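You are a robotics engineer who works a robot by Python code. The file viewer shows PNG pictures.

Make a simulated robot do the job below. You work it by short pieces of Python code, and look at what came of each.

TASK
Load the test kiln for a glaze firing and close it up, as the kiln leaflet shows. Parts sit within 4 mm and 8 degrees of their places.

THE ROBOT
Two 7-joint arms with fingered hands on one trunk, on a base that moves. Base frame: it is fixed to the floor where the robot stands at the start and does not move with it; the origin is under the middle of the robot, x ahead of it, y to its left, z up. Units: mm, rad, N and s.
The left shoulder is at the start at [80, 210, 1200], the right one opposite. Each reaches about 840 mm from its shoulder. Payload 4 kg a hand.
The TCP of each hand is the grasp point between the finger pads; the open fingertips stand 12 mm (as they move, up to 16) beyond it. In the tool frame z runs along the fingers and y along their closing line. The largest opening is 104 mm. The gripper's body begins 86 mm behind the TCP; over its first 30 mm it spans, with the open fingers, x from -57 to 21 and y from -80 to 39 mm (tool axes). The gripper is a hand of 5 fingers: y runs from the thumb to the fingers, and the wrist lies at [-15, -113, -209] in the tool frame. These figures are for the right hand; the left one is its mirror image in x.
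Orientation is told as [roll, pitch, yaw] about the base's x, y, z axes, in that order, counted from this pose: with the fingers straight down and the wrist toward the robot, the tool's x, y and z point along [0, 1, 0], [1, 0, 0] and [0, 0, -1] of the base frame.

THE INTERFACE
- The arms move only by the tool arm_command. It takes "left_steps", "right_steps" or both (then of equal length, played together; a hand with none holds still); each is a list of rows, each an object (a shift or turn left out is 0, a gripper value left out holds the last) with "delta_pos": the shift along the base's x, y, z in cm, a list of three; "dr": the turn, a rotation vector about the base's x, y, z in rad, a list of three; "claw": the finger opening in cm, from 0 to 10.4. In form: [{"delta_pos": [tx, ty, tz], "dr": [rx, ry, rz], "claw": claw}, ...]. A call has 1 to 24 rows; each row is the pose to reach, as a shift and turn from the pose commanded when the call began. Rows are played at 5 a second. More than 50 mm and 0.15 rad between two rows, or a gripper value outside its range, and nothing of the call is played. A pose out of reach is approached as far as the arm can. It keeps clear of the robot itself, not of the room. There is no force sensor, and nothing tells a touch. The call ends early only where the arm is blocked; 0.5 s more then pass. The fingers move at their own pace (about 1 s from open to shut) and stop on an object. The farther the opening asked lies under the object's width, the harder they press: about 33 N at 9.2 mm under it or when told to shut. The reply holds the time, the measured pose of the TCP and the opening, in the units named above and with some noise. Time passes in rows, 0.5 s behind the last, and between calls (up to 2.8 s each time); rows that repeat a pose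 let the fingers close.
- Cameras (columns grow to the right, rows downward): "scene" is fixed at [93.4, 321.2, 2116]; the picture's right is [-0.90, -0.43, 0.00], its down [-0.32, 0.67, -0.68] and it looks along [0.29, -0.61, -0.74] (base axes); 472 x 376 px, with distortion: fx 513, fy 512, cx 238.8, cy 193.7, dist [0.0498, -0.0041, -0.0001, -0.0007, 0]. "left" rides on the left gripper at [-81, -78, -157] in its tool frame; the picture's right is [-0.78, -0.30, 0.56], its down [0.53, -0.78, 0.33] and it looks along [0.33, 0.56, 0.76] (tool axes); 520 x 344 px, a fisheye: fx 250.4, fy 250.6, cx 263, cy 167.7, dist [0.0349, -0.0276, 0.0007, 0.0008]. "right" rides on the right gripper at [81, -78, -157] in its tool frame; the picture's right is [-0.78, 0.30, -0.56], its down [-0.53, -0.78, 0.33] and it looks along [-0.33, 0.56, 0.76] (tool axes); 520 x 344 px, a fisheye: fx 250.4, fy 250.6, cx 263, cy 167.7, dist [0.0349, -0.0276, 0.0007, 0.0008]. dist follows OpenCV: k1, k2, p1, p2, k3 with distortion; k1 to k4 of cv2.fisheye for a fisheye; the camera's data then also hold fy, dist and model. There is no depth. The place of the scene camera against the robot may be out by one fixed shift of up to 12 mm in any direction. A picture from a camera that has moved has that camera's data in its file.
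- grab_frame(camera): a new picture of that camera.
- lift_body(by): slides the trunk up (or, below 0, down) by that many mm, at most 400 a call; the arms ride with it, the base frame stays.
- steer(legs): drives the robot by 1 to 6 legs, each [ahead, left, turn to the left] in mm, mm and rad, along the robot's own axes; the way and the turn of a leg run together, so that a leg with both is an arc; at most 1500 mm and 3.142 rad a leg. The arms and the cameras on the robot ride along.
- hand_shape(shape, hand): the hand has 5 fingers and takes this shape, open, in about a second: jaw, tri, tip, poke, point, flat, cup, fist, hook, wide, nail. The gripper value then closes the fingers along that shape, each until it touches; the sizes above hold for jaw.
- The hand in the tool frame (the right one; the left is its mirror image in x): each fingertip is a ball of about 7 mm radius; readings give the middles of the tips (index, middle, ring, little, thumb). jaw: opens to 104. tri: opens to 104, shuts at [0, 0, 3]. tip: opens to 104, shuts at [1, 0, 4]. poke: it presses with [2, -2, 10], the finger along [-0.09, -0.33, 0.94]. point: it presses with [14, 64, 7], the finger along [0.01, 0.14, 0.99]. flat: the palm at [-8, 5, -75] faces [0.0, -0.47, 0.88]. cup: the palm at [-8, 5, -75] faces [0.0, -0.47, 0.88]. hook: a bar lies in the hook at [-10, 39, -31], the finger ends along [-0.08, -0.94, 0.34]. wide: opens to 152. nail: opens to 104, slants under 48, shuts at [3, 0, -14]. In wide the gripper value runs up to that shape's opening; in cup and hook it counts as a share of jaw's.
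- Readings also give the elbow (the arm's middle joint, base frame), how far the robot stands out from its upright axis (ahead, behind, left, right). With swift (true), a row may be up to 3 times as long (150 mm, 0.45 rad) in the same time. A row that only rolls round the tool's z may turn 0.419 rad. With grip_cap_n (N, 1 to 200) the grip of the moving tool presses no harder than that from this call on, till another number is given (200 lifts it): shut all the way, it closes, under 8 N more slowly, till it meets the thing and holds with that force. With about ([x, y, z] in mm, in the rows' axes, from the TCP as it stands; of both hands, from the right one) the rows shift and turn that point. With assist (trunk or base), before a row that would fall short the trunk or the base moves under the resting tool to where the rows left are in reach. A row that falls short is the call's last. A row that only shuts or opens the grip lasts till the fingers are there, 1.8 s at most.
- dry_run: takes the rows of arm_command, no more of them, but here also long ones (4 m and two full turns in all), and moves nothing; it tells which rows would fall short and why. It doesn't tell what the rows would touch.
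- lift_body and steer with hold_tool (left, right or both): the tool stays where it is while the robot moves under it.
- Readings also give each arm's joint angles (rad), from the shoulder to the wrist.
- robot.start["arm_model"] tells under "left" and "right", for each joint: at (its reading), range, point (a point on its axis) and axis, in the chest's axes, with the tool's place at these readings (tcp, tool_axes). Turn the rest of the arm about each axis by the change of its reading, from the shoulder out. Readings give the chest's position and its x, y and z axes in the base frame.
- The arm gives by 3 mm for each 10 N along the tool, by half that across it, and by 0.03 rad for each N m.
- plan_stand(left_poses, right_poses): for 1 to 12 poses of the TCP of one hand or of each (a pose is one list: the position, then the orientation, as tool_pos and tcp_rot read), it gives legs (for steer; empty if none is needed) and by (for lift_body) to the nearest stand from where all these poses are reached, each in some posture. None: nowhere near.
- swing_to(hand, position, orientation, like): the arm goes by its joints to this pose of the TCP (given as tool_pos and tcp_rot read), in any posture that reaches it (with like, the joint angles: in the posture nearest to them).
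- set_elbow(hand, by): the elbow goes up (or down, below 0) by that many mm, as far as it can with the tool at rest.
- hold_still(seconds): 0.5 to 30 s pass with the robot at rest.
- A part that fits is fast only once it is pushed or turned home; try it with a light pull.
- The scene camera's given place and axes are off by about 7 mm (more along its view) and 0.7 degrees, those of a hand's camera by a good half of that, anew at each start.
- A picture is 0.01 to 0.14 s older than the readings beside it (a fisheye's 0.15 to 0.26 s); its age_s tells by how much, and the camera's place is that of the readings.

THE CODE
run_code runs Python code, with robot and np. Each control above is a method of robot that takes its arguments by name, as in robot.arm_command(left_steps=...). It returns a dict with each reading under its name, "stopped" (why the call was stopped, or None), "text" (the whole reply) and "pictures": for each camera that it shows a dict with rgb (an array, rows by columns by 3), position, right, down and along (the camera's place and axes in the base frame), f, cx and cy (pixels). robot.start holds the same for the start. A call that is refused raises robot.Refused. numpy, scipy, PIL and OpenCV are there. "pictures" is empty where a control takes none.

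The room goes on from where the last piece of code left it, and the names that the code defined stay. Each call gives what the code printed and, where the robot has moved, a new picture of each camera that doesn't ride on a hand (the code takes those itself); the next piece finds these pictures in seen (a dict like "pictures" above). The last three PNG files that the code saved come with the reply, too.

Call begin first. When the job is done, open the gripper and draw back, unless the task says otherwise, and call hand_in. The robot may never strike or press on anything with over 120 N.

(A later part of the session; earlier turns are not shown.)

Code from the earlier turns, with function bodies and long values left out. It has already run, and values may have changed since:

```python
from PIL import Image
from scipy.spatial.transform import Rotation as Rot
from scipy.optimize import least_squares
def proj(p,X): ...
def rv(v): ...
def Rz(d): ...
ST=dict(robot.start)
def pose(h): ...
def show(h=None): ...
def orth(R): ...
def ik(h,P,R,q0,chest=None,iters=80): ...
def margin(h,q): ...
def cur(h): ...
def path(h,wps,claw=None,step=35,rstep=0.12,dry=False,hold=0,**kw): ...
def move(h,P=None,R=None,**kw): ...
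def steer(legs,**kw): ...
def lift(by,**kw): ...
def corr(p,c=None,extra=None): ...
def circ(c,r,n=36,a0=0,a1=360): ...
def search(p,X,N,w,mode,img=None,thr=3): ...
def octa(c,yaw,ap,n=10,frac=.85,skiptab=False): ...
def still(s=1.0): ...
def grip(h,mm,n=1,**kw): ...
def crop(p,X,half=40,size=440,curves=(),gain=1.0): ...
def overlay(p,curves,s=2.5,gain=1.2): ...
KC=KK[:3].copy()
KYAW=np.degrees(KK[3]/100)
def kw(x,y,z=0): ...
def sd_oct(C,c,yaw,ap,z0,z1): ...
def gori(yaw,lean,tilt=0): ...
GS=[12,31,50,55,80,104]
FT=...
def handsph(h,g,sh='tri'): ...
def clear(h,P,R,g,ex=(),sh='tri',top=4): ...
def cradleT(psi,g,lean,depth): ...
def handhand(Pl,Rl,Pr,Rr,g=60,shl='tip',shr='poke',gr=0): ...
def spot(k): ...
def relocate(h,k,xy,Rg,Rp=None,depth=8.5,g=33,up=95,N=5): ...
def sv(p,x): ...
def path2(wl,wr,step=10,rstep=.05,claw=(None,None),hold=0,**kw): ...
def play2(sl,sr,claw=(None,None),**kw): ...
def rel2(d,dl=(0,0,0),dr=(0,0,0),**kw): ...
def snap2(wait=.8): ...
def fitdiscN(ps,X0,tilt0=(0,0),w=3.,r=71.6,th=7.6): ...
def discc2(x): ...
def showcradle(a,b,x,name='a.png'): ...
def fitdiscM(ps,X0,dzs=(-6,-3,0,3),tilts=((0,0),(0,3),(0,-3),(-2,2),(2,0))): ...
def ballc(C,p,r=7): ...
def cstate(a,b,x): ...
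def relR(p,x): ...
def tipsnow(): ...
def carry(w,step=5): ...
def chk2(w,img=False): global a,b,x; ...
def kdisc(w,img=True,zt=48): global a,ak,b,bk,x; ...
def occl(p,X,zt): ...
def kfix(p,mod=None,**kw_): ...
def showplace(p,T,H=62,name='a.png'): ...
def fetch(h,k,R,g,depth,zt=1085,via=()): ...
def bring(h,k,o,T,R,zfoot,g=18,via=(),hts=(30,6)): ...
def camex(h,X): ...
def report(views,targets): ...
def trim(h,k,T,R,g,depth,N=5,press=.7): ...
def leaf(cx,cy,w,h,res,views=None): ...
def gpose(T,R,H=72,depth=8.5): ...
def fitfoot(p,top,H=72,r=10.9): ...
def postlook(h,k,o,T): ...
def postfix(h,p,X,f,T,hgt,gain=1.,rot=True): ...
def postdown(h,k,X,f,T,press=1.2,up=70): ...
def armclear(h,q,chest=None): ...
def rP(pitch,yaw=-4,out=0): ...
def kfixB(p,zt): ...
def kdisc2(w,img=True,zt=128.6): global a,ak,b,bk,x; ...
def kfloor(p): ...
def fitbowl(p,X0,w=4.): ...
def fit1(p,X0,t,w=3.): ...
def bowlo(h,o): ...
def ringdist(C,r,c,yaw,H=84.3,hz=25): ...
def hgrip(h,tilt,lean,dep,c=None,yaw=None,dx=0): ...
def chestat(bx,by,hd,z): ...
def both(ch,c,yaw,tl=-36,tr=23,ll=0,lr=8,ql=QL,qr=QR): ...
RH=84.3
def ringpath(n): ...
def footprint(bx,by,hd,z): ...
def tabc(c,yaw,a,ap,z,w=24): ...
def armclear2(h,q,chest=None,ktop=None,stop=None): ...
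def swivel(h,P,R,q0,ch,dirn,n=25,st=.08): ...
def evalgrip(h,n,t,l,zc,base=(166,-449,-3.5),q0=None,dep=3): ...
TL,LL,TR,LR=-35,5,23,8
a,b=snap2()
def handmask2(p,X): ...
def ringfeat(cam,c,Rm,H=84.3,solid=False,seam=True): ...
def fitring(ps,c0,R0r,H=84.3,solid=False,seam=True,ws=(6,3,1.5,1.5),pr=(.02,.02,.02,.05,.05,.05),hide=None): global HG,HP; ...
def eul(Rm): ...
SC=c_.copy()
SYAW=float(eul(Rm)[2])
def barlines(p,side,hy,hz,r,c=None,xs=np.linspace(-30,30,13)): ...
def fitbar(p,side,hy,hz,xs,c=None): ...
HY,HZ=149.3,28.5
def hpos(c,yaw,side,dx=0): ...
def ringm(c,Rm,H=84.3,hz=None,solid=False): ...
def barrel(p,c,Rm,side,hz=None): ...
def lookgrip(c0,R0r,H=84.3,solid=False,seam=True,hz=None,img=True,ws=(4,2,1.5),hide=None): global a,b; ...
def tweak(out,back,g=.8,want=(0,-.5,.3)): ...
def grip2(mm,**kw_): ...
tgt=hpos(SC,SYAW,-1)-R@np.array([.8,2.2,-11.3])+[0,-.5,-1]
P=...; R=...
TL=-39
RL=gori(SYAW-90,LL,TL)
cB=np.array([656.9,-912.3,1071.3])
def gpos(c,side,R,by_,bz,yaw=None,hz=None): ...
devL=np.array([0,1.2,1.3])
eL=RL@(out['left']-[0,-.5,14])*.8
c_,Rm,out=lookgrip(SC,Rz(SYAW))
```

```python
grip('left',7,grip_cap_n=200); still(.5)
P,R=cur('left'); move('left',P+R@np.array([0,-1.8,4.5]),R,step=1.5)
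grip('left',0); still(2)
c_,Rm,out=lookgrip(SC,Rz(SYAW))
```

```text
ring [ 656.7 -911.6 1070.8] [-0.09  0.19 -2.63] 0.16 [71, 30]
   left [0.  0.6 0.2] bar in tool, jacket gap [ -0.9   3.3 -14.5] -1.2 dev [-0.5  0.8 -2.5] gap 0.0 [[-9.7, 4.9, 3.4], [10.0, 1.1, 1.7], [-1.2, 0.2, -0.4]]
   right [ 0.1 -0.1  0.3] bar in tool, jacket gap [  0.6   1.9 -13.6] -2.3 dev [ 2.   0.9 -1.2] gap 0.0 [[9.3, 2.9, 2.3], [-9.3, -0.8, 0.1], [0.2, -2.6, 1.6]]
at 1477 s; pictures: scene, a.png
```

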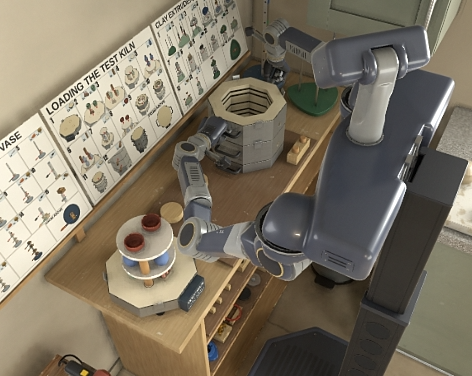

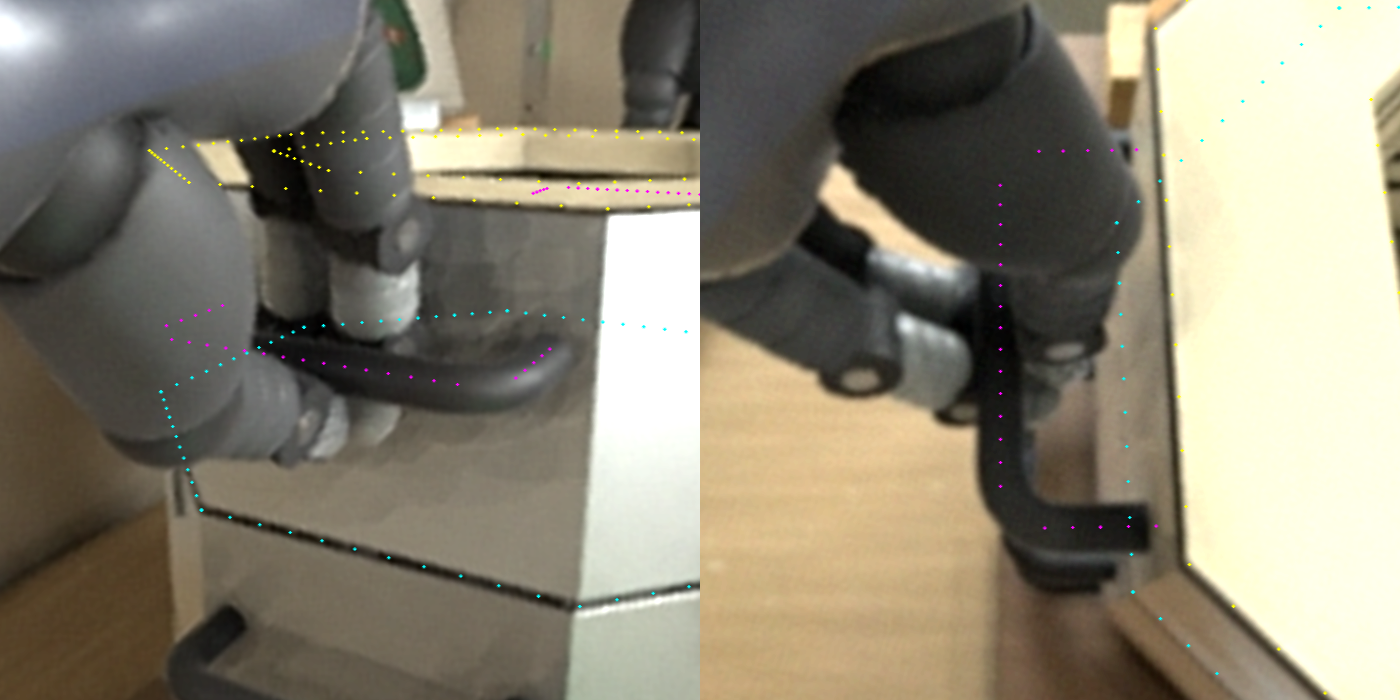

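```python
rel2((0,0,6),dr=[0,0,2.5],step=1.5)
c_,Rm,out=lookgrip(SC+[0,0,5],Rz(-2.8),seam=False,img=False)
still(8)
c_,Rm,out=lookgrip(c_,Rm,seam=False)
```

```text
ring [ 654.9 -911.4 1078.6] [ 0.05 -3.66 -2.85] 0.24 [71, 30]
   left [ 0.6 -1.8 -0.6] bar in tool, jacket gap [ -0.6   5.  -12.6] 1.2 dev [ 0.4  1.  -1.2] gap 0.0 [[-9.7, 4.9, 3.4], [10.0, 1.1, 1.7], [-1.2, 0.2, -0.4]]
   right [-0.1  0.1 -0.2] bar in tool, jacket gap [  0.3   2.2 -13.4] -2.5 dev [ 1.9  1.5 -2.2] gap 0.0 [[9.3, 2.9, 2.3], [-9.3, -0.8, 0.1], [0.2, -2.6, 1.6]]
ring [ 654.9 -911.4 1078.5] [-0.03 -3.54 -2.98] 0.24 [71, 31]
   left [ 0.5 -1.8 -0.7] bar in tool, jacket gap [ -0.1   4.6 -12.4] 0.9 dev [ 0.3  0.7 -1.2] gap 0.0 [[-9.3, 3.2, 3.1], [10.0, 1.1, 1.7], [-0.5, -0.6, 0.9]]
   right [-0.2  0.1 -0.1] bar in tool, jacket gap [  0.2   2.1 -13.6] -2.4 dev [ 1.7  1.4 -2. ] gap 0.0 [[9.3, 2.9, 2.3], [-9.3, -0.8, 0.1], [0.2, -2.6, 1.6]]
at 1488 s; pictures: scene, a.png
```

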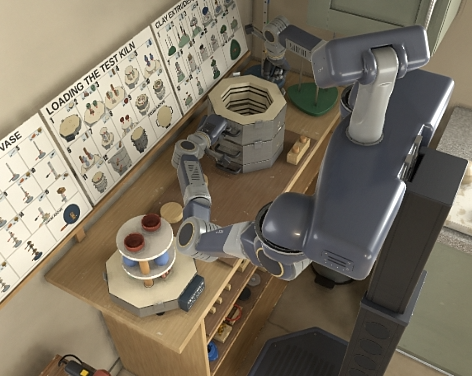

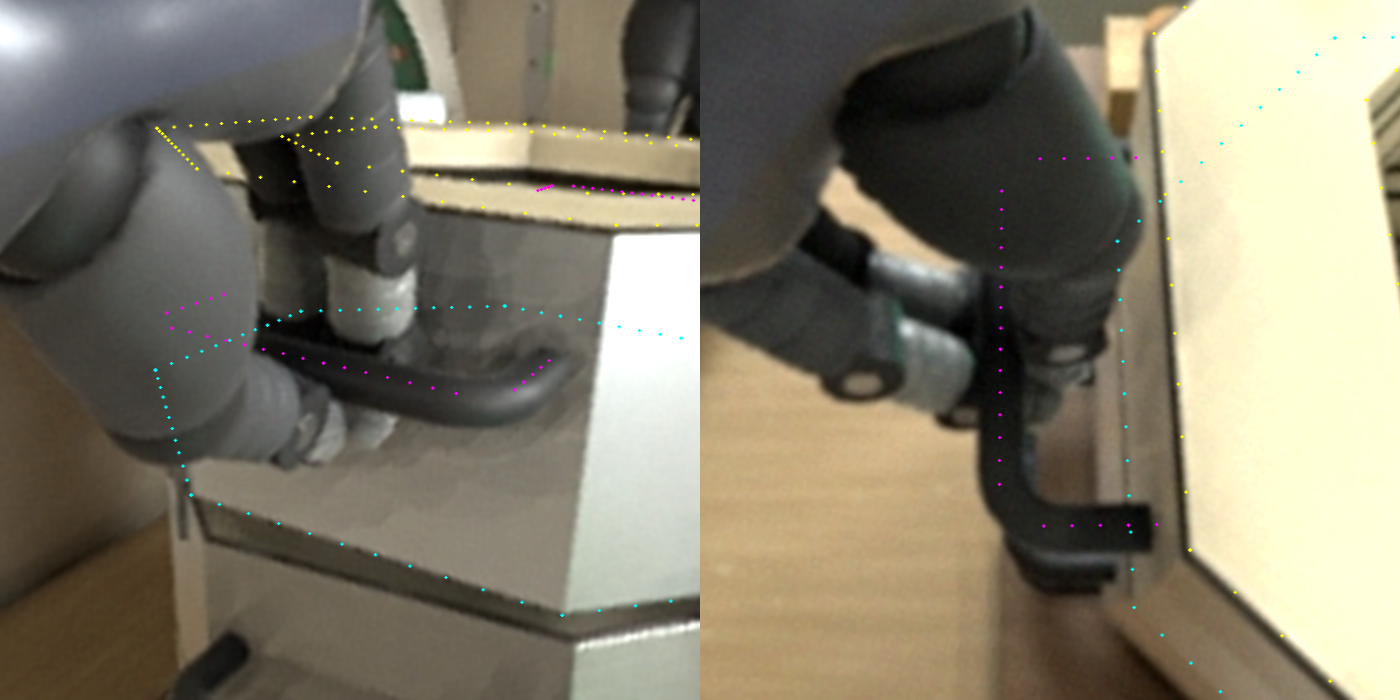

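```python
def rigid(d=(0,0,0),w=(0,0,0),about=None,step=4,rstep=.012,ease=False):
    (Pl_,Rl_),(Pr_,Rr_)=cur('left'),cur('right'); about=(Pl_+Pr_)/2 if about is None else np.array(about,float)
    d=np.array(d,float); w=np.radians(np.array(w,float)); n=max(1,int(np.ceil(max(np.linalg.norm(d)/step,np.linalg.norm(w)/rstep))))
    v=np.ones(n+(2 if ease else 0))
    if ease and n>3: v[0]=v[-1]=.33; v[1]=v[-2]=.67
    s=np.cumsum(v)/v.sum()
    f=lambda P,R:[(about+d*k+rv(w*k)@(P-about),rv(w*k)@R) for k in s]
    return play2(f(Pl_,Rl_),f(Pr_,Rr_))
ax=Rz(SYAW)@[0,1,0]
rigid((0,0,0),ax*5.0,about=c_-[0,0,HZ])
c_,Rm,out=lookgrip(c_+[1.5,0,0],Rz(-3),seam=False,ws=(6,3,1.5))
show('left');show('right')
```

```text
ring [ 657.1 -911.4 1078.6] [-0.06 -0.55 -2.91] 0.2 [71, 30]
   left [-0.1 -1.7 -0.4] bar in tool, jacket gap [ -0.3   4.4 -12.6] 0.6 dev [ 0.8  0.6 -0.7] gap 0.0 [[-9.3, 3.2, 3.1], [10.0, 1.1, 1.7], [-0.5, -0.6, 0.9]]
   right [-0.1  0.3 -0.7] bar in tool, jacket gap [  0.1   2.1 -13.4] -2.3 dev [ 2.3  1.6 -2.4] gap 0.0 [[9.3, 2.9, 2.3], [-9.3, -0.8, 0.1], [0.2, -2.6, 1.6]]
left [ 665.1 -769.5 1036.9] [ -1.5 -38.6 -89.1] gap 0.0 q [-0.27  0.98 -0.89  0.71  2.   -0.72 -1.4 ] elb [ 493.  -308.9 1143.6]
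base [163.1, -449.2, -0.061] chest [170.8, -451.8, 1316.0] t 1490.9
right [  649.9 -1053.   1037.8] [  2.3  23.  -95.7] gap 0.0 q [ 1.09  1.42 -1.39  0.82  1.1  -1.5   1.35] elb [ 333.8 -939.7 1267.5]
base [163.1, -449.2, -0.061] chest [170.8, -451.8, 1316.0] t 1490.9
at 1491 s; pictures: scene, a.png
```

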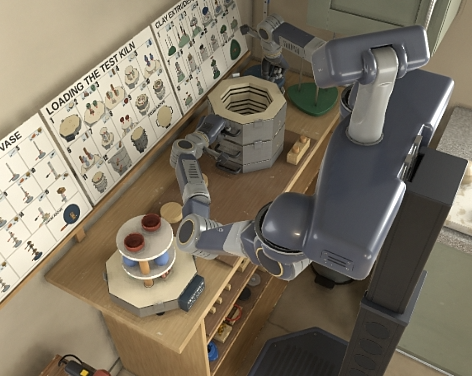

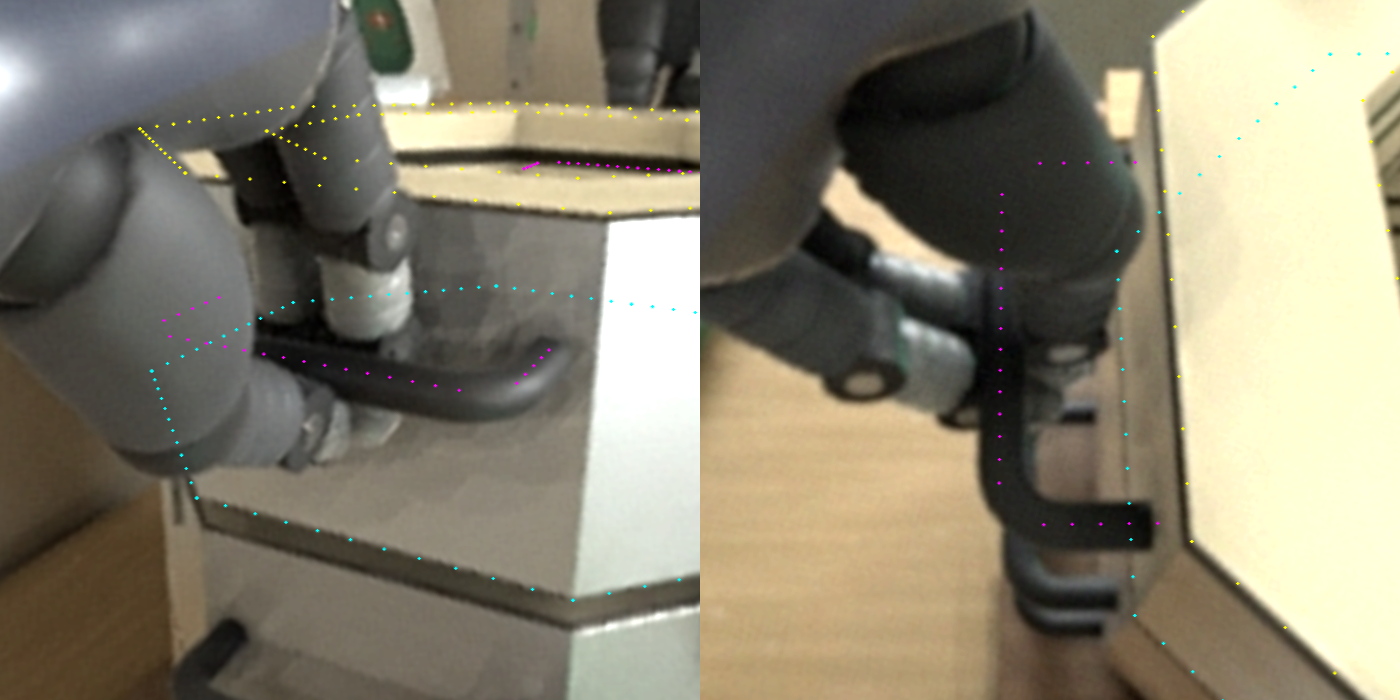

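```python
rigid((-1,0,17),ax*.7,about=c_-[0,0,HZ],step=3)
c_,Rm,out=lookgrip(c_+[-1,0,17],Rz(-3),seam=False,img=False)
assert c_[2]>1092 and np.abs(eul(Rm)[:2]).max()<1.5
rigid((-32,25,3),step=5,ease=True)
c_,Rm,out=lookgrip(c_+[-32,25,3],Rm,seam=False)
for h in ('left','right'): print(armclear2(h,np.array(ST[h+'_joint angles'])))
```

```text
ring [ 655.8 -912.  1097.1] [-0.25 -0.25 -2.58] 0.25 [70, 31]
   left [-0.5 -1.5 -0.4] bar in tool, jacket gap [ -0.2   4.7 -12.4] 1.1 dev [-0.5  0.6  0.5] gap 0.0 [[-9.3, 3.2, 3.1], [10.0, 1.1, 1.7], [-0.5, -0.6, 0.9]]
   right [0.3 0.1 0.2] bar in tool, jacket gap [  0.1   2.1 -13.7] -2.4 dev [2.8 0.9 0.1] gap 0.0 [[9.3, 2.9, 2.3], [-9.3, -0.8, 0.1], [0.2, -2.6, 1.6]]
ring [ 622.6 -886.9 1100.3] [ 0.   -1.05 -2.85] 0.27 [69, 33]
   left [ 0.8 -2.  -1.1] bar in tool, jacket gap [ -0.1   4.7 -12.2] 1.2 dev [-0.7  0.5  0.6] gap 0.0 [[-9.3, 3.2, 3.1], [9.7, -0.4, 2.5], [-0.5, -0.6, 0.9]]
   right [ 0.1 -0.   0.5] bar in tool, jacket gap [  0.    2.1 -13.5] -2.3 dev [1.7 0.9 0.4] gap 0.0 [[9.3, 2.9, 2.3], [-9.3, -0.8, 0.1], [0.2, -2.6, 1.6]]
[(27, 'load'), (121, 'ledge'), (123, 'leaf')]
[(98, 'stack'), (104, 'cab'), (164, 'leaf')]
at 1497 s; pictures: scene, a.png
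```

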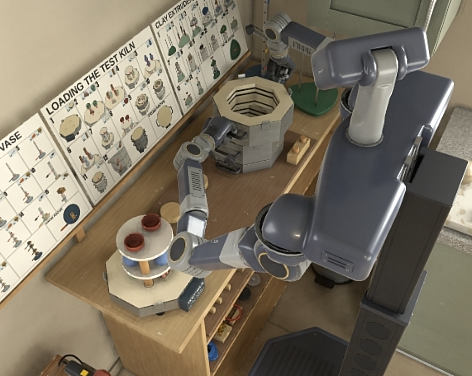

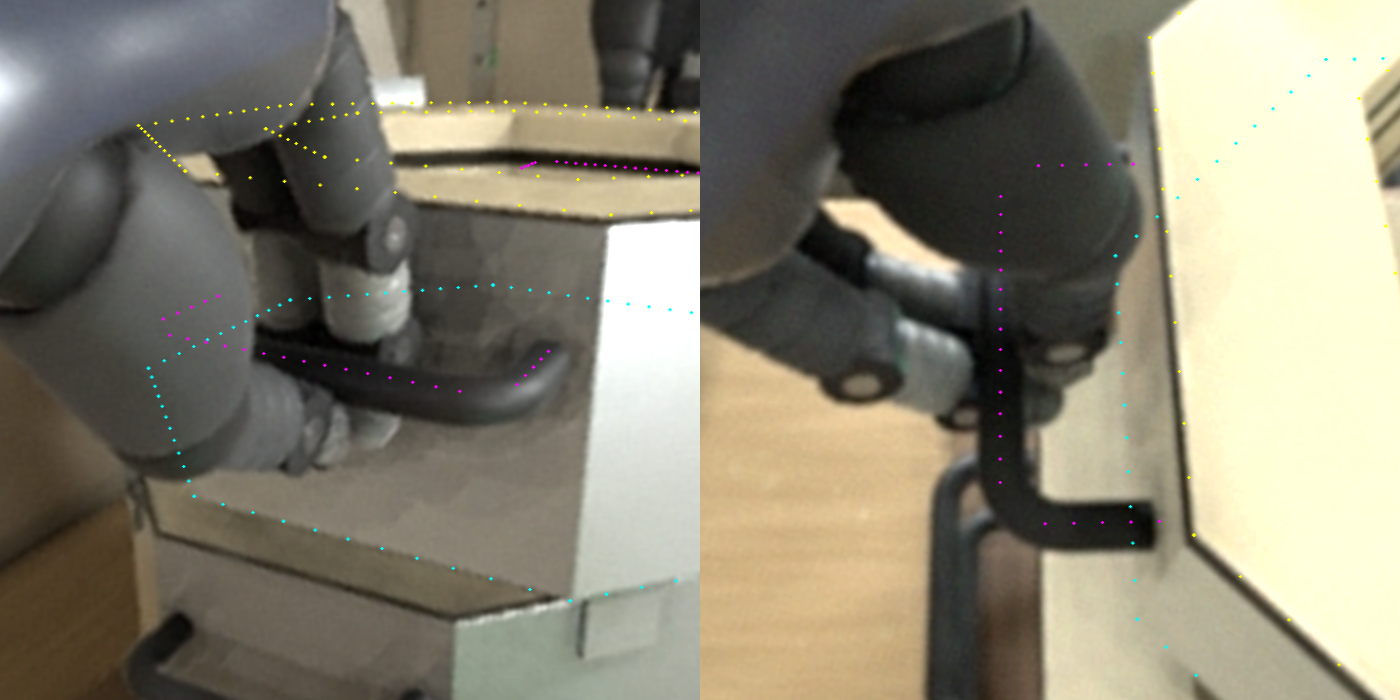

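```python
for H in (84.3,83.3,82.3):
    c1,R1,e,n=fitring([a,b],c_,Rm,H=H,seam=False,ws=(2,1.5)); c2_,R2,e2,n2=fitring([a],c1,R1,H=H,seam=False,ws=(2,1.5),pr=(.1,.1,.3,2,2,1)); print(H,c1.round(1),eul(R1),e,(c2_-c1).round(1),e2)
def ringrel():
    global OREL
    P,R=a['T']; P2,R2=b['T']; OREL=((c_-P)@R,R.T@Rm,(c_-P2)@R2,R2.T@Rm)
def ringguess():
    (P,R),(P2,R2)=pose('left'),pose('right'); return (P+R@OREL[0]+P2+R2@OREL[2])/2,orth(R@OREL[1]+R2@OREL[3])
ringrel()
lift(95); show('left'); show('right'); print(ringguess()[0])
r=steer([[-60,327,0]]); show('left'); show('right'); print(ringguess()[0])
c_,Rm,out=lookgrip(*ringguess(),H=83.3,seam=False)
```

```text
84.3 [ 622.6 -886.9 1100.3] [ 0.   -1.05 -2.85] 0.29 [ 0.8 -2.  -1.1] 0.15
83.3 [ 622.6 -886.7 1099.9] [-0.1  -0.91 -2.89] 0.28 [ 0.8 -0.2 -0.5] 0.15
82.3 [ 622.6 -886.5 1099.6] [-0.12 -0.82 -2.92] 0.32 [1.1 1.7 0.1] 0.12
left [ 630.9 -743.4 1153.4] [ -2.3 -38.8 -88.5] gap 0.0 q [-0.09  0.92 -1.04  1.03  1.87 -0.65 -1.15] elb [ 491.2 -263.6 1225.6]
base [163.1, -449.2, -0.061] chest [171.7, -454.4, 1411.7] t 1498.5
right [  617.1 -1029.7  1155.2] [  1.6  23.1 -95.9] gap 0.0 q [ 1.22  1.43 -1.4   1.08  1.12 -1.6   1.45] elb [ 298.3 -950.2 1366.2]
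base [163.1, -449.2, -0.061] chest [171.7, -454.4, 1411.7] t 1498.5
[ 622.9  -887.07 1195.52]
left [ 592.4 -412.5 1153.8] [ -2.3 -38.9 -88.4] gap 0.0 q [-0.09  0.93 -1.04  1.03  1.87 -0.65 -1.15] elb [ 452.9   66.4 1224.8]
base [128.2, -121.0, -0.063] chest [131.1, -121.8, 1412.0] t 1501.2
right [ 579.7 -698.3 1155.9] [  1.8  23.  -96. ] gap 0.0 q [ 1.22  1.43 -1.39  1.08  1.12 -1.6   1.45] elb [ 263.7 -623.1 1367.8]
base [128.2, -121.0, -0.063] chest [131.1, -121.8, 1412.0] t 1501.2
[ 585.2  -555.85 1196.06]
ring [ 582.7 -556.6 1196. ] [ 0.27 -4.09 -2.62] 0.25 [70, 37]
   left [ 0.7 -0.1 -0.3] bar in tool, jacket gap [ -1.9   3.5 -15.5] -1.6 dev [0.2 0.6 0.2] gap 0.0 [[-9.6, 5.0, 2.6], [9.7, -0.4, 2.5], [-1.2, 0.0, -0.5]]
   right [ 0.1 -0.1  0.2] bar in tool, jacket gap [ -0.2   2.2 -14.2] -2.7 dev [0.1 0.3 0.6] gap 0.0 [[8.8, 1.2, 3.6], [-9.3, -0.8, 0.1], [0.2, -2.6, 1.6]]
at 1502 s; pictures: scene, a.png
```

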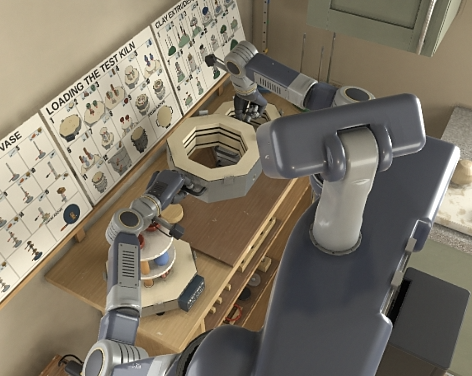

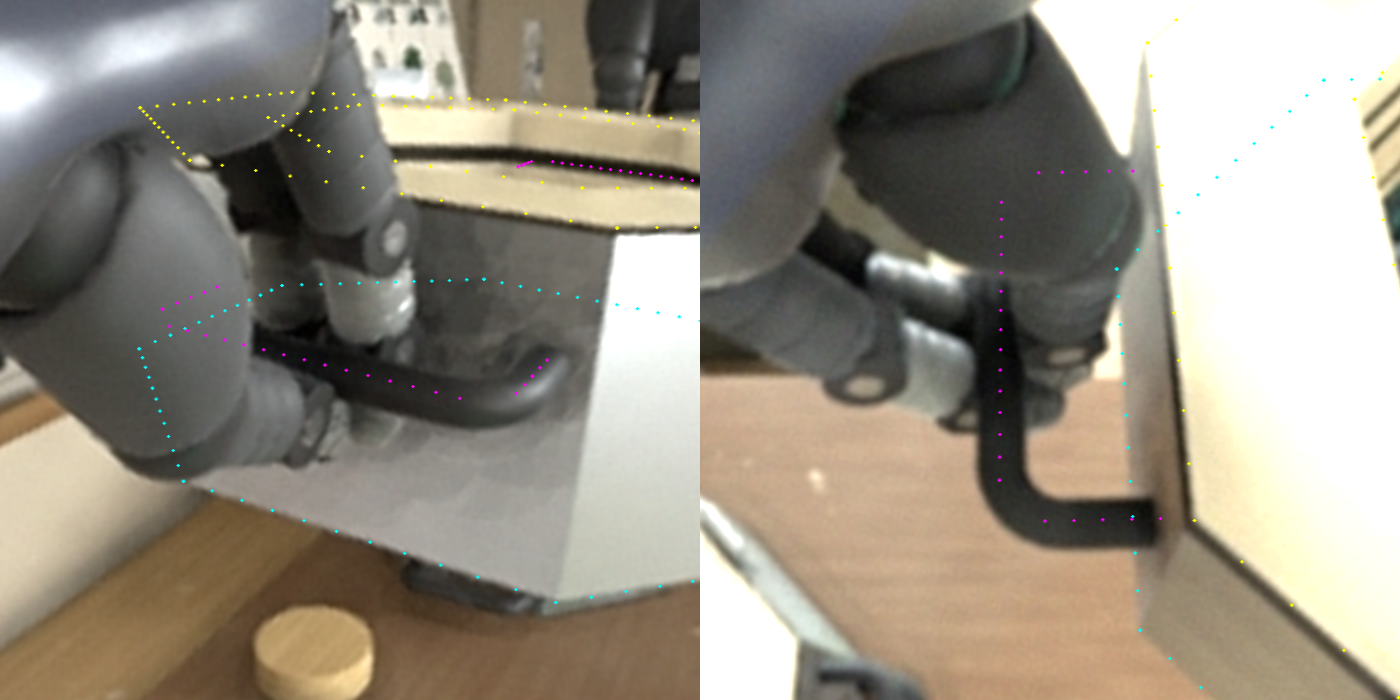

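```python
RHv=83.3
def level(gain=1.3,yaw=None):
    e=Rot.from_matrix(Rz(KYAW if yaw is None else yaw)@Rm.T).as_rotvec(degrees=True); ay=Rz(KYAW)@[0,1,0]; w=e+ay*(e@ay)*(gain-1)
    rigid((0,0,0),w,about=c_+Rm@[0,0,-HZ])
level(1.2); ringrel()
c_,Rm,out=lookgrip(c_+[2,0,0],Rz(KYAW),H=RHv,seam=False,ws=(6,3,1.5),img=False); ringrel()
still(5)
c_,Rm,out=lookgrip(c_,Rm,H=RHv,seam=False,img=False); ringrel()
def kcv(): return [octa(KC,np.radians(KYAW),118.6,12,1)[0],np.vstack([circ(kw(-1.3,-1.4,137.4),71.6,60)[0],circ(kw(0,0,56.5),71.6,60)[0]])]
Image.fromarray(np.vstack([overlay(p,kcv()) for p in (a,b)])).save('a.png')
```

```text
ring [ 584.6 -557.1 1196.4] [-0.13  0.27 -3.48] 0.2 [70, 33]
   left [0.2 1.6 0.4] bar in tool, jacket gap [ -2.1   3.5 -15.5] -1.6 dev [-0.5  1.7  0.9] gap 0.0 [[-9.6, 5.0, 2.6], [9.7, -0.4, 2.5], [-1.0, 0.6, 0.5]]
   right [ 0.3 -0.2  0.3] bar in tool, jacket gap [ -0.2   2.1 -14.6] -2.7 dev [ 0.9 -0.5  0.8] gap 0.0 [[8.8, 1.2, 3.6], [-9.3, -0.8, 0.1], [0.2, -2.6, 1.6]]
ring [ 584.6 -557.1 1196.3] [-0.11  0.26 -3.52] 0.2 [70, 32]
   left [0.1 1.5 0.3] bar in tool, jacket gap [ -2.    3.6 -15.5] -1.4 dev [-0.5  1.7  0.9] gap 0.0 [[-9.6, 5.0, 2.6], [9.7, -0.4, 2.5], [-1.0, 0.6, 0.5]]
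   right [ 0.4 -0.2  0.4] bar in tool, jacket gap [ -0.2   2.1 -14.6] -2.7 dev [ 0.9 -0.5  0.8] gap 0.0 [[8.8, 1.2, 3.6], [-9.3, -0.8, 0.1], [0.2, -2.6, 1.6]]
at 1511 s; pictures: scene, a.png
```

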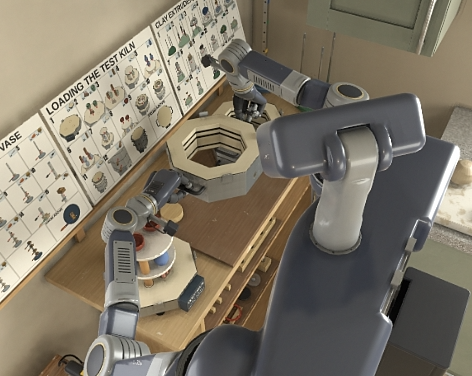

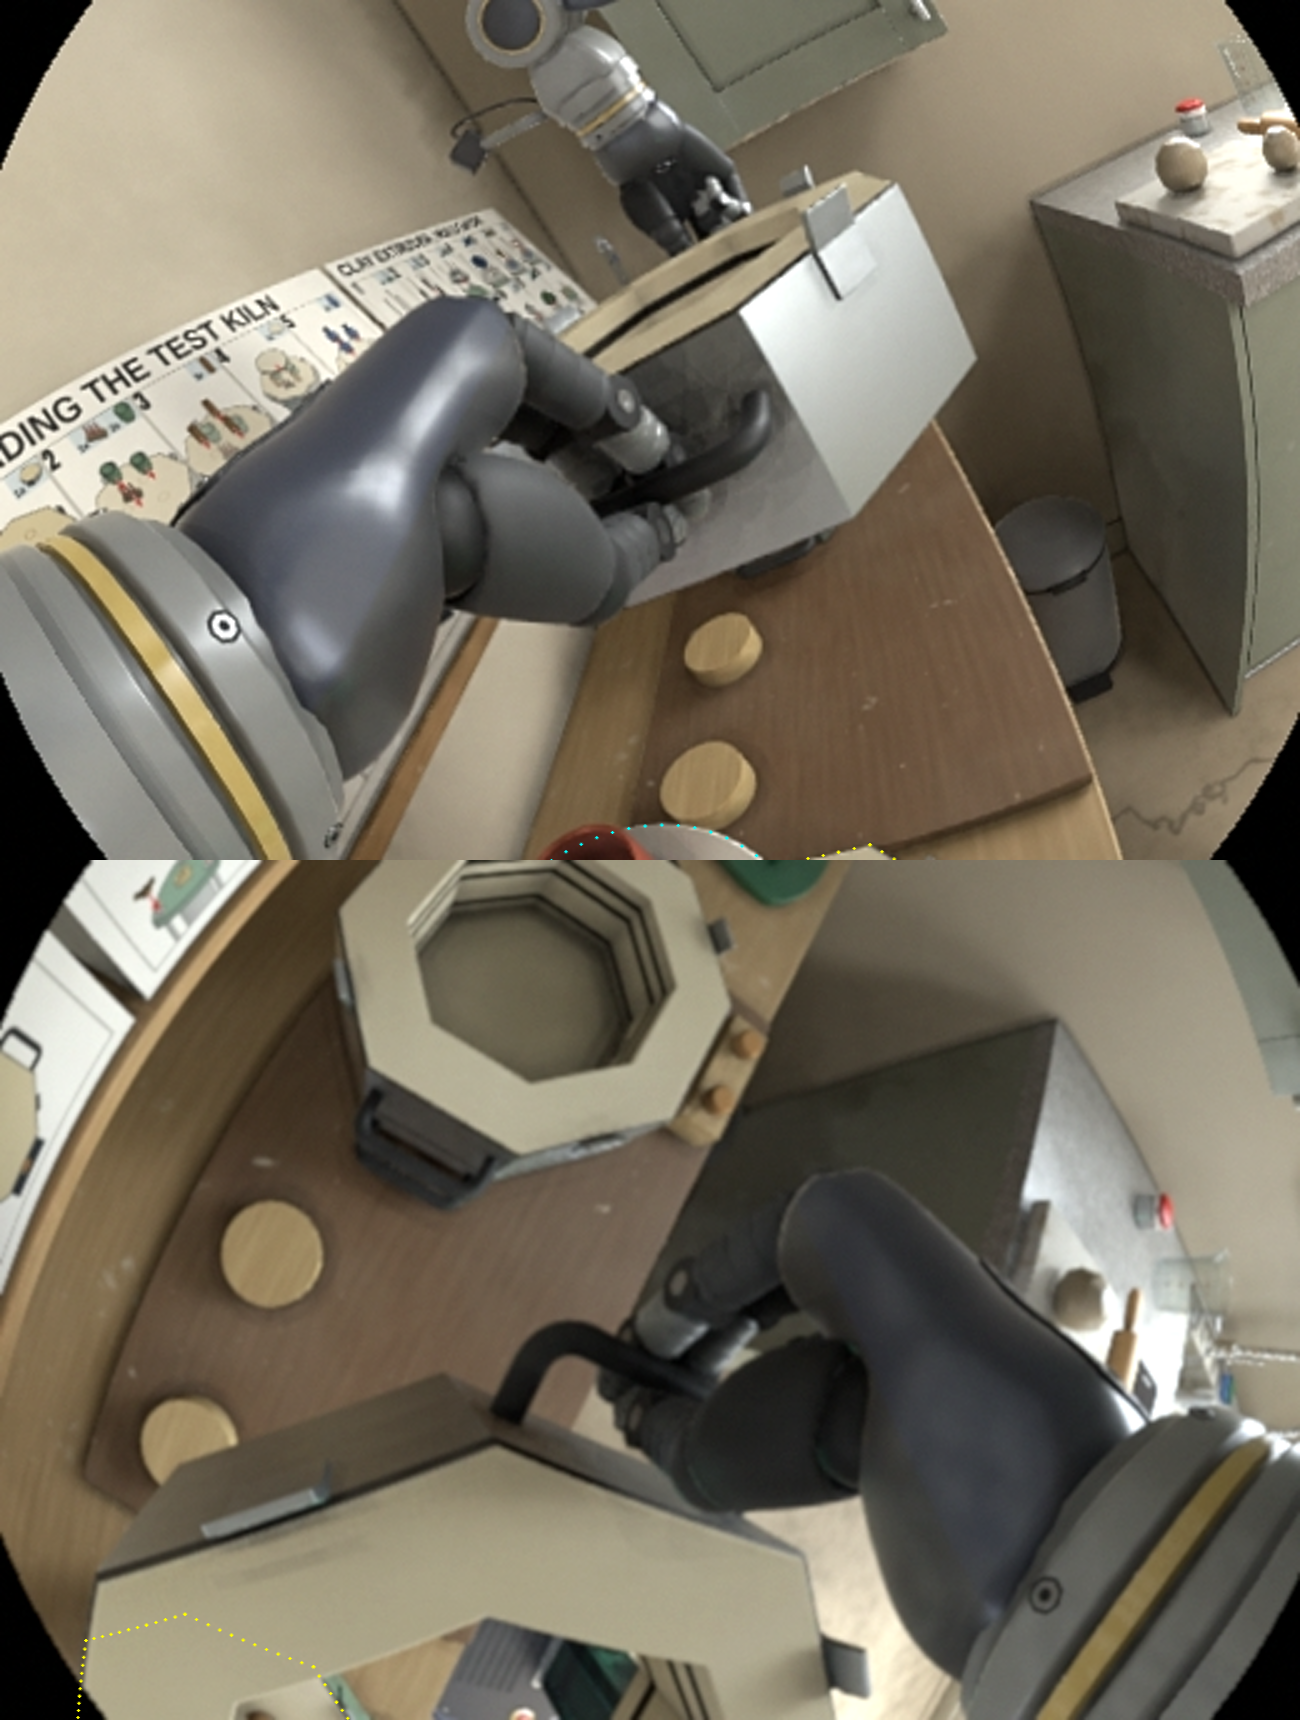

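```python
d=np.r_[(KC-c_)[:2],0]
for h in ('left','right'):
    P,R=cur(h); q=np.array(ST[h+'_joint angles'])
    for s in (.5,1): q,e,er=ik(h,P+d*s,R,q); print(h,q.round(2),round(e,1),margin(h,q).min().round(2),armclear2(h,q)[:2],clear(h,P+d*s,R,10,(),'tri',2))
    q,e,er=ik(h,P+d+[0,0,-193],R,q,chestat(131,-122,-3.6,1290)); print('  down',q.round(2),round(e,1),margin(h,q).min().round(2),armclear2(h,q,chestat(131,-122,-3.6,1290))[:2],clear(h,P+d+[0,0,-193],R,10,(),'tri',3))
rigid(d,step=10,ease=True)
c_,Rm,out=lookgrip(*ringguess(),H=RHv,seam=False,img=False); ringrel()
Image.fromarray(np.vstack([overlay(p,kcv()) for p in (a,b)])).save('a.png')
```

```text
left [ 0.2   0.88 -1.    1.06  1.95 -0.96 -1.22] 0.0 0.92 [(123, 'load'), (161, 'leaf')] [(57.0, 'bowl1'), (69.7, 'bowl2')]
left [ 0.42  0.91 -0.96  0.97  2.01 -1.25 -1.34] 0.0 0.76 [(131, 'leaf'), (159, 'ledge')] [(97.8, 'bowl1'), (109.2, 'shelf2')]
  down [ 0.37  0.84 -0.96  0.8   2.02 -1.26 -1.54] 0.0 0.75 [(91, 'ledge'), (122, 'board')] [(36.0, 'kiln'), (46.6, 'shelf1'), (60.9, 'vase2')]
right [ 1.    1.41 -1.41  1.2   1.12 -1.78  1.79] 0.0 0.23 [(203, 'leaf'), (262, 'load')] [(131.3, 'leaflet'), (169.4, 'handles')]
right [ 0.72  1.4  -1.39  1.22  1.14 -1.85  2.07] 0.0 0.15 [(173, 'leaf'), (203, 'load')] [(96.3, 'bowl2'), (101.5, 'leaflet')]
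  down [ 0.72  1.27 -1.47  1.18  1.06 -1.72  2.07] 0.1 0.29 [(31, 'load'), (124, 'ledge')] [(39.1, 'kiln'), (45.8, 'shelf1'), (50.3, 'bowl2')]
ring [ 664.6 -303.8 1196.9] [-0.08 -0.42 -3.61] 0.2 [63, 33]
   left [ 0.4 -0.5 -0.4] bar in tool, jacket gap [ -1.    4.4 -15.5] -0.9 dev [-0.4  0.9  0.3] gap 0.0 [[-8.4, 4.8, 3.8], [10.7, -0.3, 2.0], [-0.1, 1.1, -0.3]]
   right [-0.1  0.4 -0.9] bar in tool, jacket gap [  0.1   2.9 -13.2] -3.1 dev [0.2 1.2 1.3] gap 0.0 [[8.9, 2.6, 3.8], [-9.3, 0.2, 0.3], [0.9, -0.9, 0.4]]
at 1518 s; pictures: scene, a.png
```

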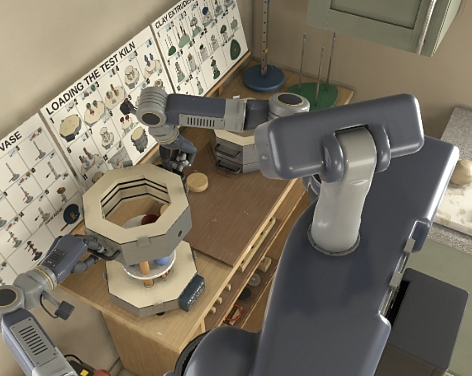

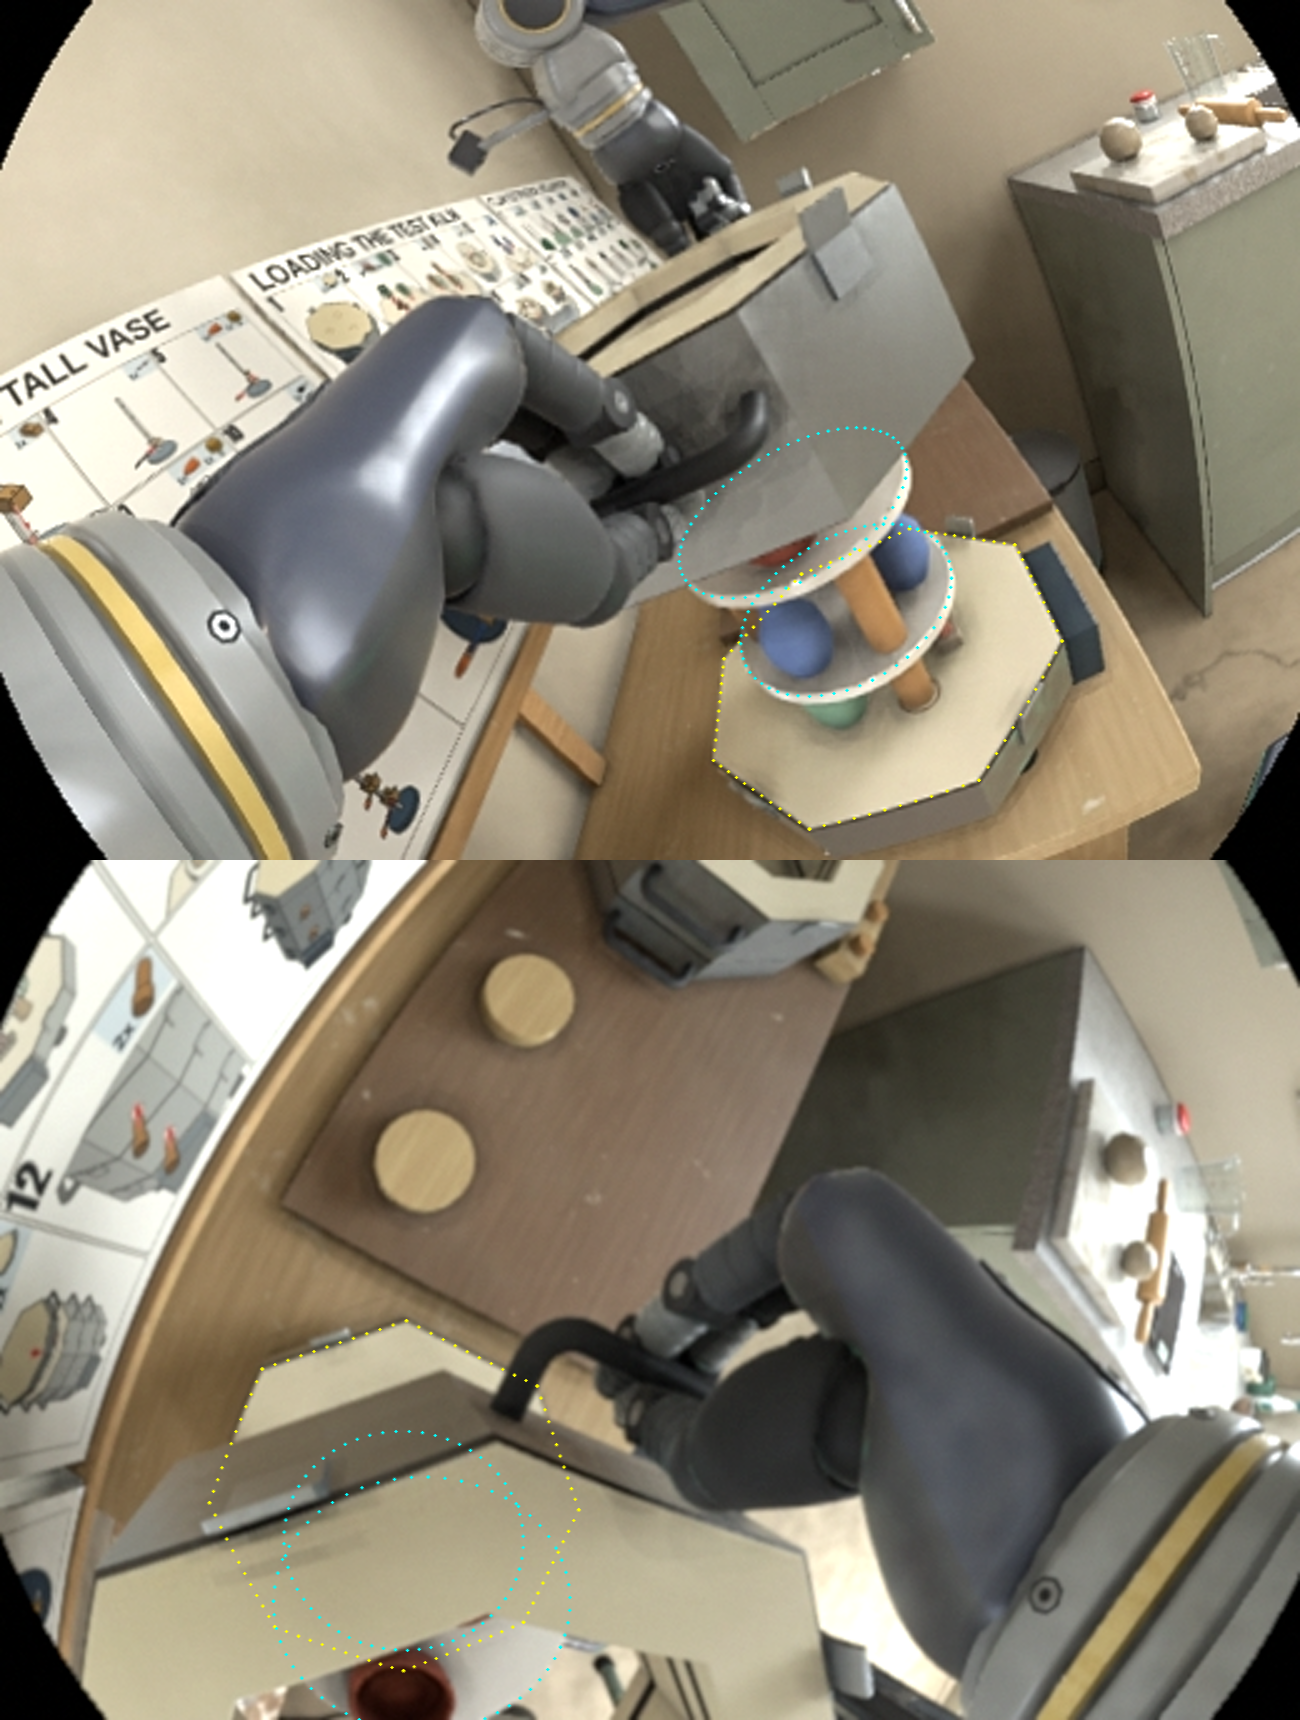

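```python
def ringocc(cam,X,c,Rm,H,solid=False):
    s=np.linspace(.05,.995,120); L=((cam+(X-cam)[:,None]*s[None,:,None])-c)@Rm; an=np.arange(8)*np.pi/4
    ap=(L[...,:2]@np.array([np.cos(an),np.sin(an)])).max(-1)
    ins=(ap<122)&((ap>78)|solid)&(L[...,2]<2)&(L[...,2]>-H-1.5)
    hd=(np.abs(L[...,0])<48)&(np.abs(np.abs(L[...,1])-HY)<9)&(np.abs(L[...,2]+HZ)<9)
    return (ins|hd).any(1)
def fitkiln(ps,c,Rm,H,level=0,solid=False,ws=(4,2,1.3),k0=None,pr=(.02,.02,.05,.1)):
    qs=[corr(p) for p in ps]; x=np.zeros(4) if k0 is None else np.array(k0,float); z=np.array([0,0,1.])
    po=lambda y:(KC+y[:3],Rz(KYAW+y[3]))
    for w in ws:
        kc,kR=po(x); ob=[]
        for p,q in zip(ps,qs):
            cl=(q['position']-kc)@kR; F=[]
            X,N=octa(np.array([0,0,level*RH]),0,118.6,12,.9,True); F.append((X,N,np.cross(z,N),'down',0))
            if level==0:
                for cc,zt in (((0,0),56.5),((-1.3,-1.4),137.4)):
                    Xs,Ns=circ([*cc,zt],71.6,60); far=(Ns*(Xs-cl)).sum(1)>0; Xs=Xs-np.where(far,0,7.6)[:,None]*z; F.append((Xs[~far],Ns[~far],np.cross(z,Ns[~far]),'down',zt))
            else:
                for lv in range(level):
                    Xb,Nb=octa(np.array([0,0,lv*RH+.4]),0,119.8,12,.9,True); v=((cl-Xb)*Nb).sum(1)/np.linalg.norm(cl-Xb,axis=1)>.25
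                    if v.any(): F.append((Xb[v],np.tile(-z,(v.sum(),1)),np.cross(z,Nb[v]),'ridge',999))
            for X,N,T,md,zt in F:
                Xw=X@kR.T+kc; m_,n_,ok=search(q,Xw,(N@kR.T,T@kR.T),w,md,thr=4); ok&=handmask2(p,Xw)&~ringocc(q['position'],Xw,c,Rm,H,solid)
                for zs in (56.5,137.4):
                    if zs>zt+1 and zs>level*RH: ok&=~occl(q,Xw,zs)
                ob.append((q,X[ok],m_[ok],n_[ok],p['h']))
        def g(y):
            kc,kR=po(y); return np.r_[np.concatenate([((proj(q,X@kR.T+kc)-m_)*n_).sum(1) for q,X,m_,n_,_ in ob if len(X)]),(y-(0 if k0 is None else np.array(k0)))*np.array(pr)]
        s=least_squares(g,x,loss='cauchy',f_scale=.5); x=s.x
    return x,round(float(np.sqrt(np.median(s.fun**2))),2),[sum(len(o[1]) for o in ob if o[4]==p['h']) for p in ps]
KOFF=np.zeros(4)
def ringlook(level=0,H=RHv,solid=False,img=True,hz=None):
    global a,b,c_,Rm,KOFF,HP,HG
    a,b=snap2(); c0,R0r=ringguess()
    c_,Rm,e,n=fitring([a,b],c0,R0r,H=H,solid=solid,seam=False,ws=(5,2.5,1.5)); ringrel()
    k,ek,nk=fitkiln([a,b],c_,Rm,H,level,solid,k0=KOFF)
    kc,kR=KC+k[:3],Rz(KYAW+k[3]); top=(c_-kc)@kR; bot=(c_+Rm@[0,0,-H]-kc)@kR
    print('ring',e,n,'kiln',k.round(1),ek,nk,'| top',top.round(1),'bottom',bot.round(1),'rot',eul(kR.T@Rm))
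    cl,Rl_,e1,_=fitring([a],c_,Rm,H=H,solid=solid,seam=False,ws=(2,1.5),pr=(.1,.1,.3,2,2,1)); kl=fitkiln([a],cl,Rl_,H,level,solid,k0=k,ws=(2,1.3),pr=(.05,.05,.1,1))[0]
    print('    left only: bottom',((cl+Rl_@[0,0,-H]-KC-kl[:3])@kR).round(1),'bars',barrel(a,c_,Rm,1,hz)[0],barrel(b,c_,Rm,-1,hz)[0],'dev',(a['T'][0]-cur('left')[0]).round(1),(b['T'][0]-cur('right')[0]).round(1))
    if sum(nk)>25: KOFF=k
    if img:
        cv_=ringm(c_,Rm,H,hz,solid)[:2]+[np.vstack([octa(kc+[0,0,level*RH],np.radians(KYAW+k[3]),118.6,12,1)[0]])]
        Image.fromarray(np.hstack([crop(corr(a),(c_+Rm@[0,0,-H]+kc+[0,0,level*RH])/2+[-20,40,0],170,760,cv_,1.15),crop(corr(b),c_+[50,-70,-50],150,760,cv_,1.15)])).save('a.png')
    return top,bot,kc,kR
top,bot,kc,kR=ringlook()
```

```text
ring 0.23 [62, 32] kiln [0.1 0.4 0.8 0. ] 0.08 [103, 22] | top [  0.1   0.3 276.6] bottom [  1.    0.2 193.3] rot [-0.05 -0.63  0.08]
    left only: bottom [  1.    0.1 193.5] bars [ -1.    4.2 -16.2] [  0.6   2.8 -14.4] dev [-0.4  0.9  0.3] [0.2 1.3 1.2]
at 1519 s; pictures: scene, a.png
```

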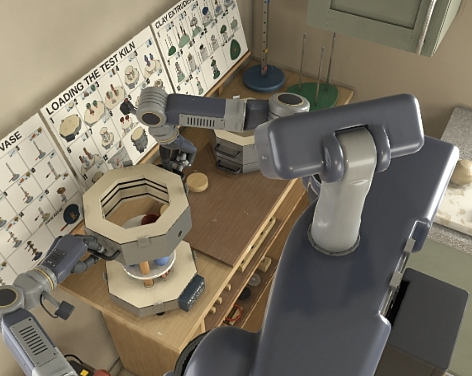

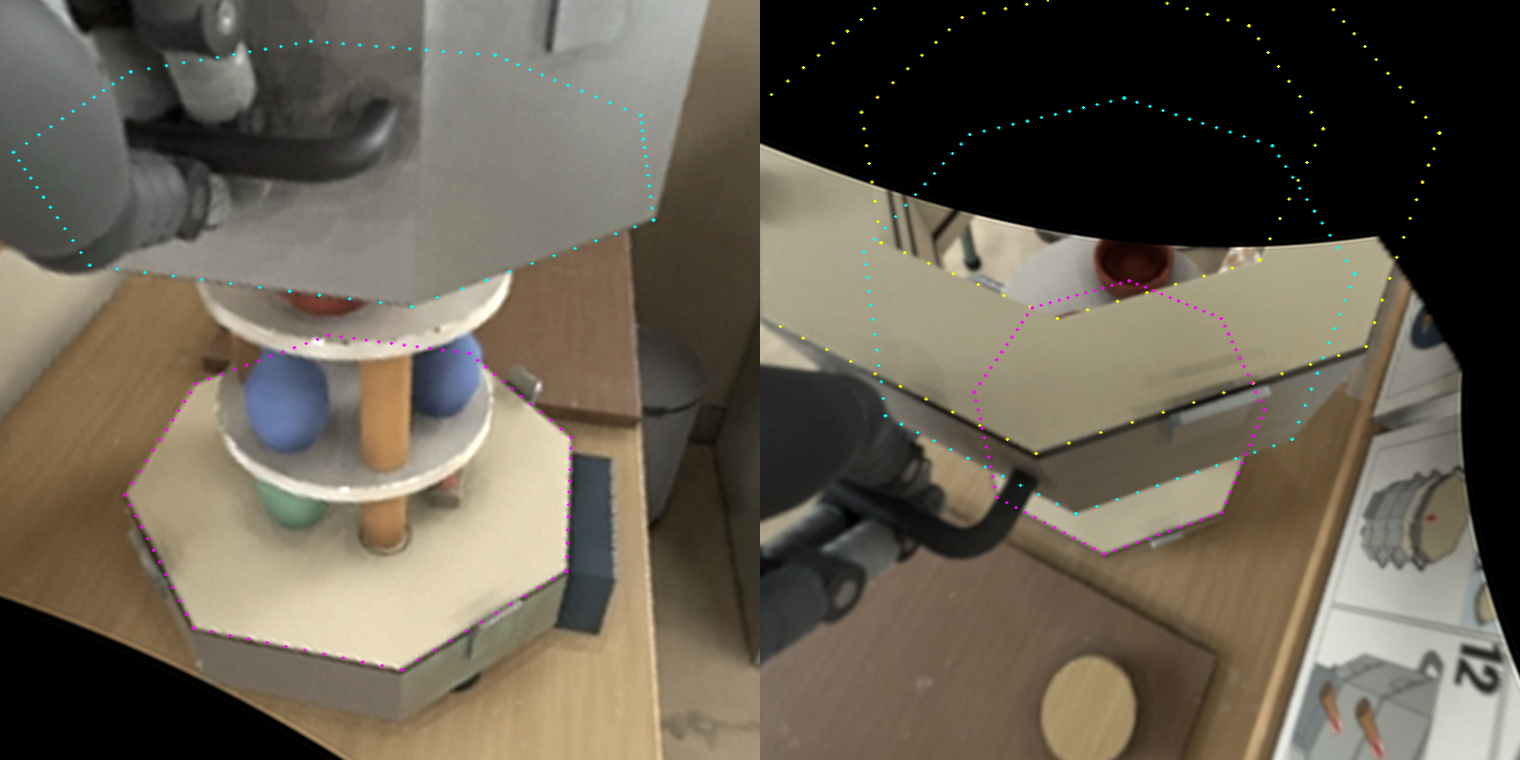

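```python
def ringstep(zb,cen=(0,0),H=RHv,g=.8,step=4,hz=None):
    """correct tilt and centre, then go to bottom height zb over the kiln floor"""
    e=Rot.from_matrix(kR@Rm.T).as_rotvec(degrees=True)*g; piv=c_+Rm@[0,0,-(HZ if hz is None else hz)]
    mid=c_+Rm@[0,0,-H*.7]; mid2=piv+rv(np.radians(e))@(mid-piv); d=(kc+kR@[*cen,0]-mid2)*g; d[2]=0
    rigid(d,e,about=piv,step=1.5,rstep=.006)
    rigid((0,0,zb-bot[2]),step=step,ease=True)
lift(-40); top,bot,kc,kR=ringlook(img=False)
ringstep(145,(-.7,-.7)); top,bot,kc,kR=ringlook(img=False)
assert np.hypot(*bot[:2])<2.5 and np.hypot(*top[:2])<3
ringstep(120,(-.7,-.7),step=3); top,bot,kc,kR=ringlook()
```

```text
ring 0.21 [59, 33] kiln [-0.5  0.6  0.5  0.2] 0.16 [76, 20] | top [  1.2   0.4 236.9] bottom [  2.3   0.  153.6] rot [-0.22 -0.74  0.1 ]
    left only: bottom [  2.    0.3 153.9] bars [ -1.1   4.2 -15.8] [  0.9   2.9 -15.7] dev [-0.5  0.5  0.2] [0.4 0.6 0.1]
ring 0.26 [62, 34] kiln [-0.4  0.7  0.4  0.1] 0.14 [78, 21] | top [ -1.7  -0.8 228.1] bottom [  0.3  -0.9 144.8] rot [-0.09 -1.38 -0.03]
    left only: bottom [ -0.1  -0.7 145. ] bars [ -1.5   4.2 -16.2] [  0.2   3.2 -14.5] dev [-0.3 -0.  -0.5] [0.3 0.2 1.1]
ring 0.18 [61, 26] kiln [-1.2  0.1  0.  -0.1] 0.16 [71, 16] | top [  0.5  -0.6 203.8] bottom [ -1.2  -0.4 120.5] rot [0.13 1.16 0.16]
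    left only: bottom [ -1.3  -0.6 120.5] bars [ -0.5   4.7 -15.1] [ -0.3   3.4 -14.5] dev [-1.2  0.6  0.6] [ 0.7 -0.2  0.9]
at 1529 s; pictures: scene, a.png
```

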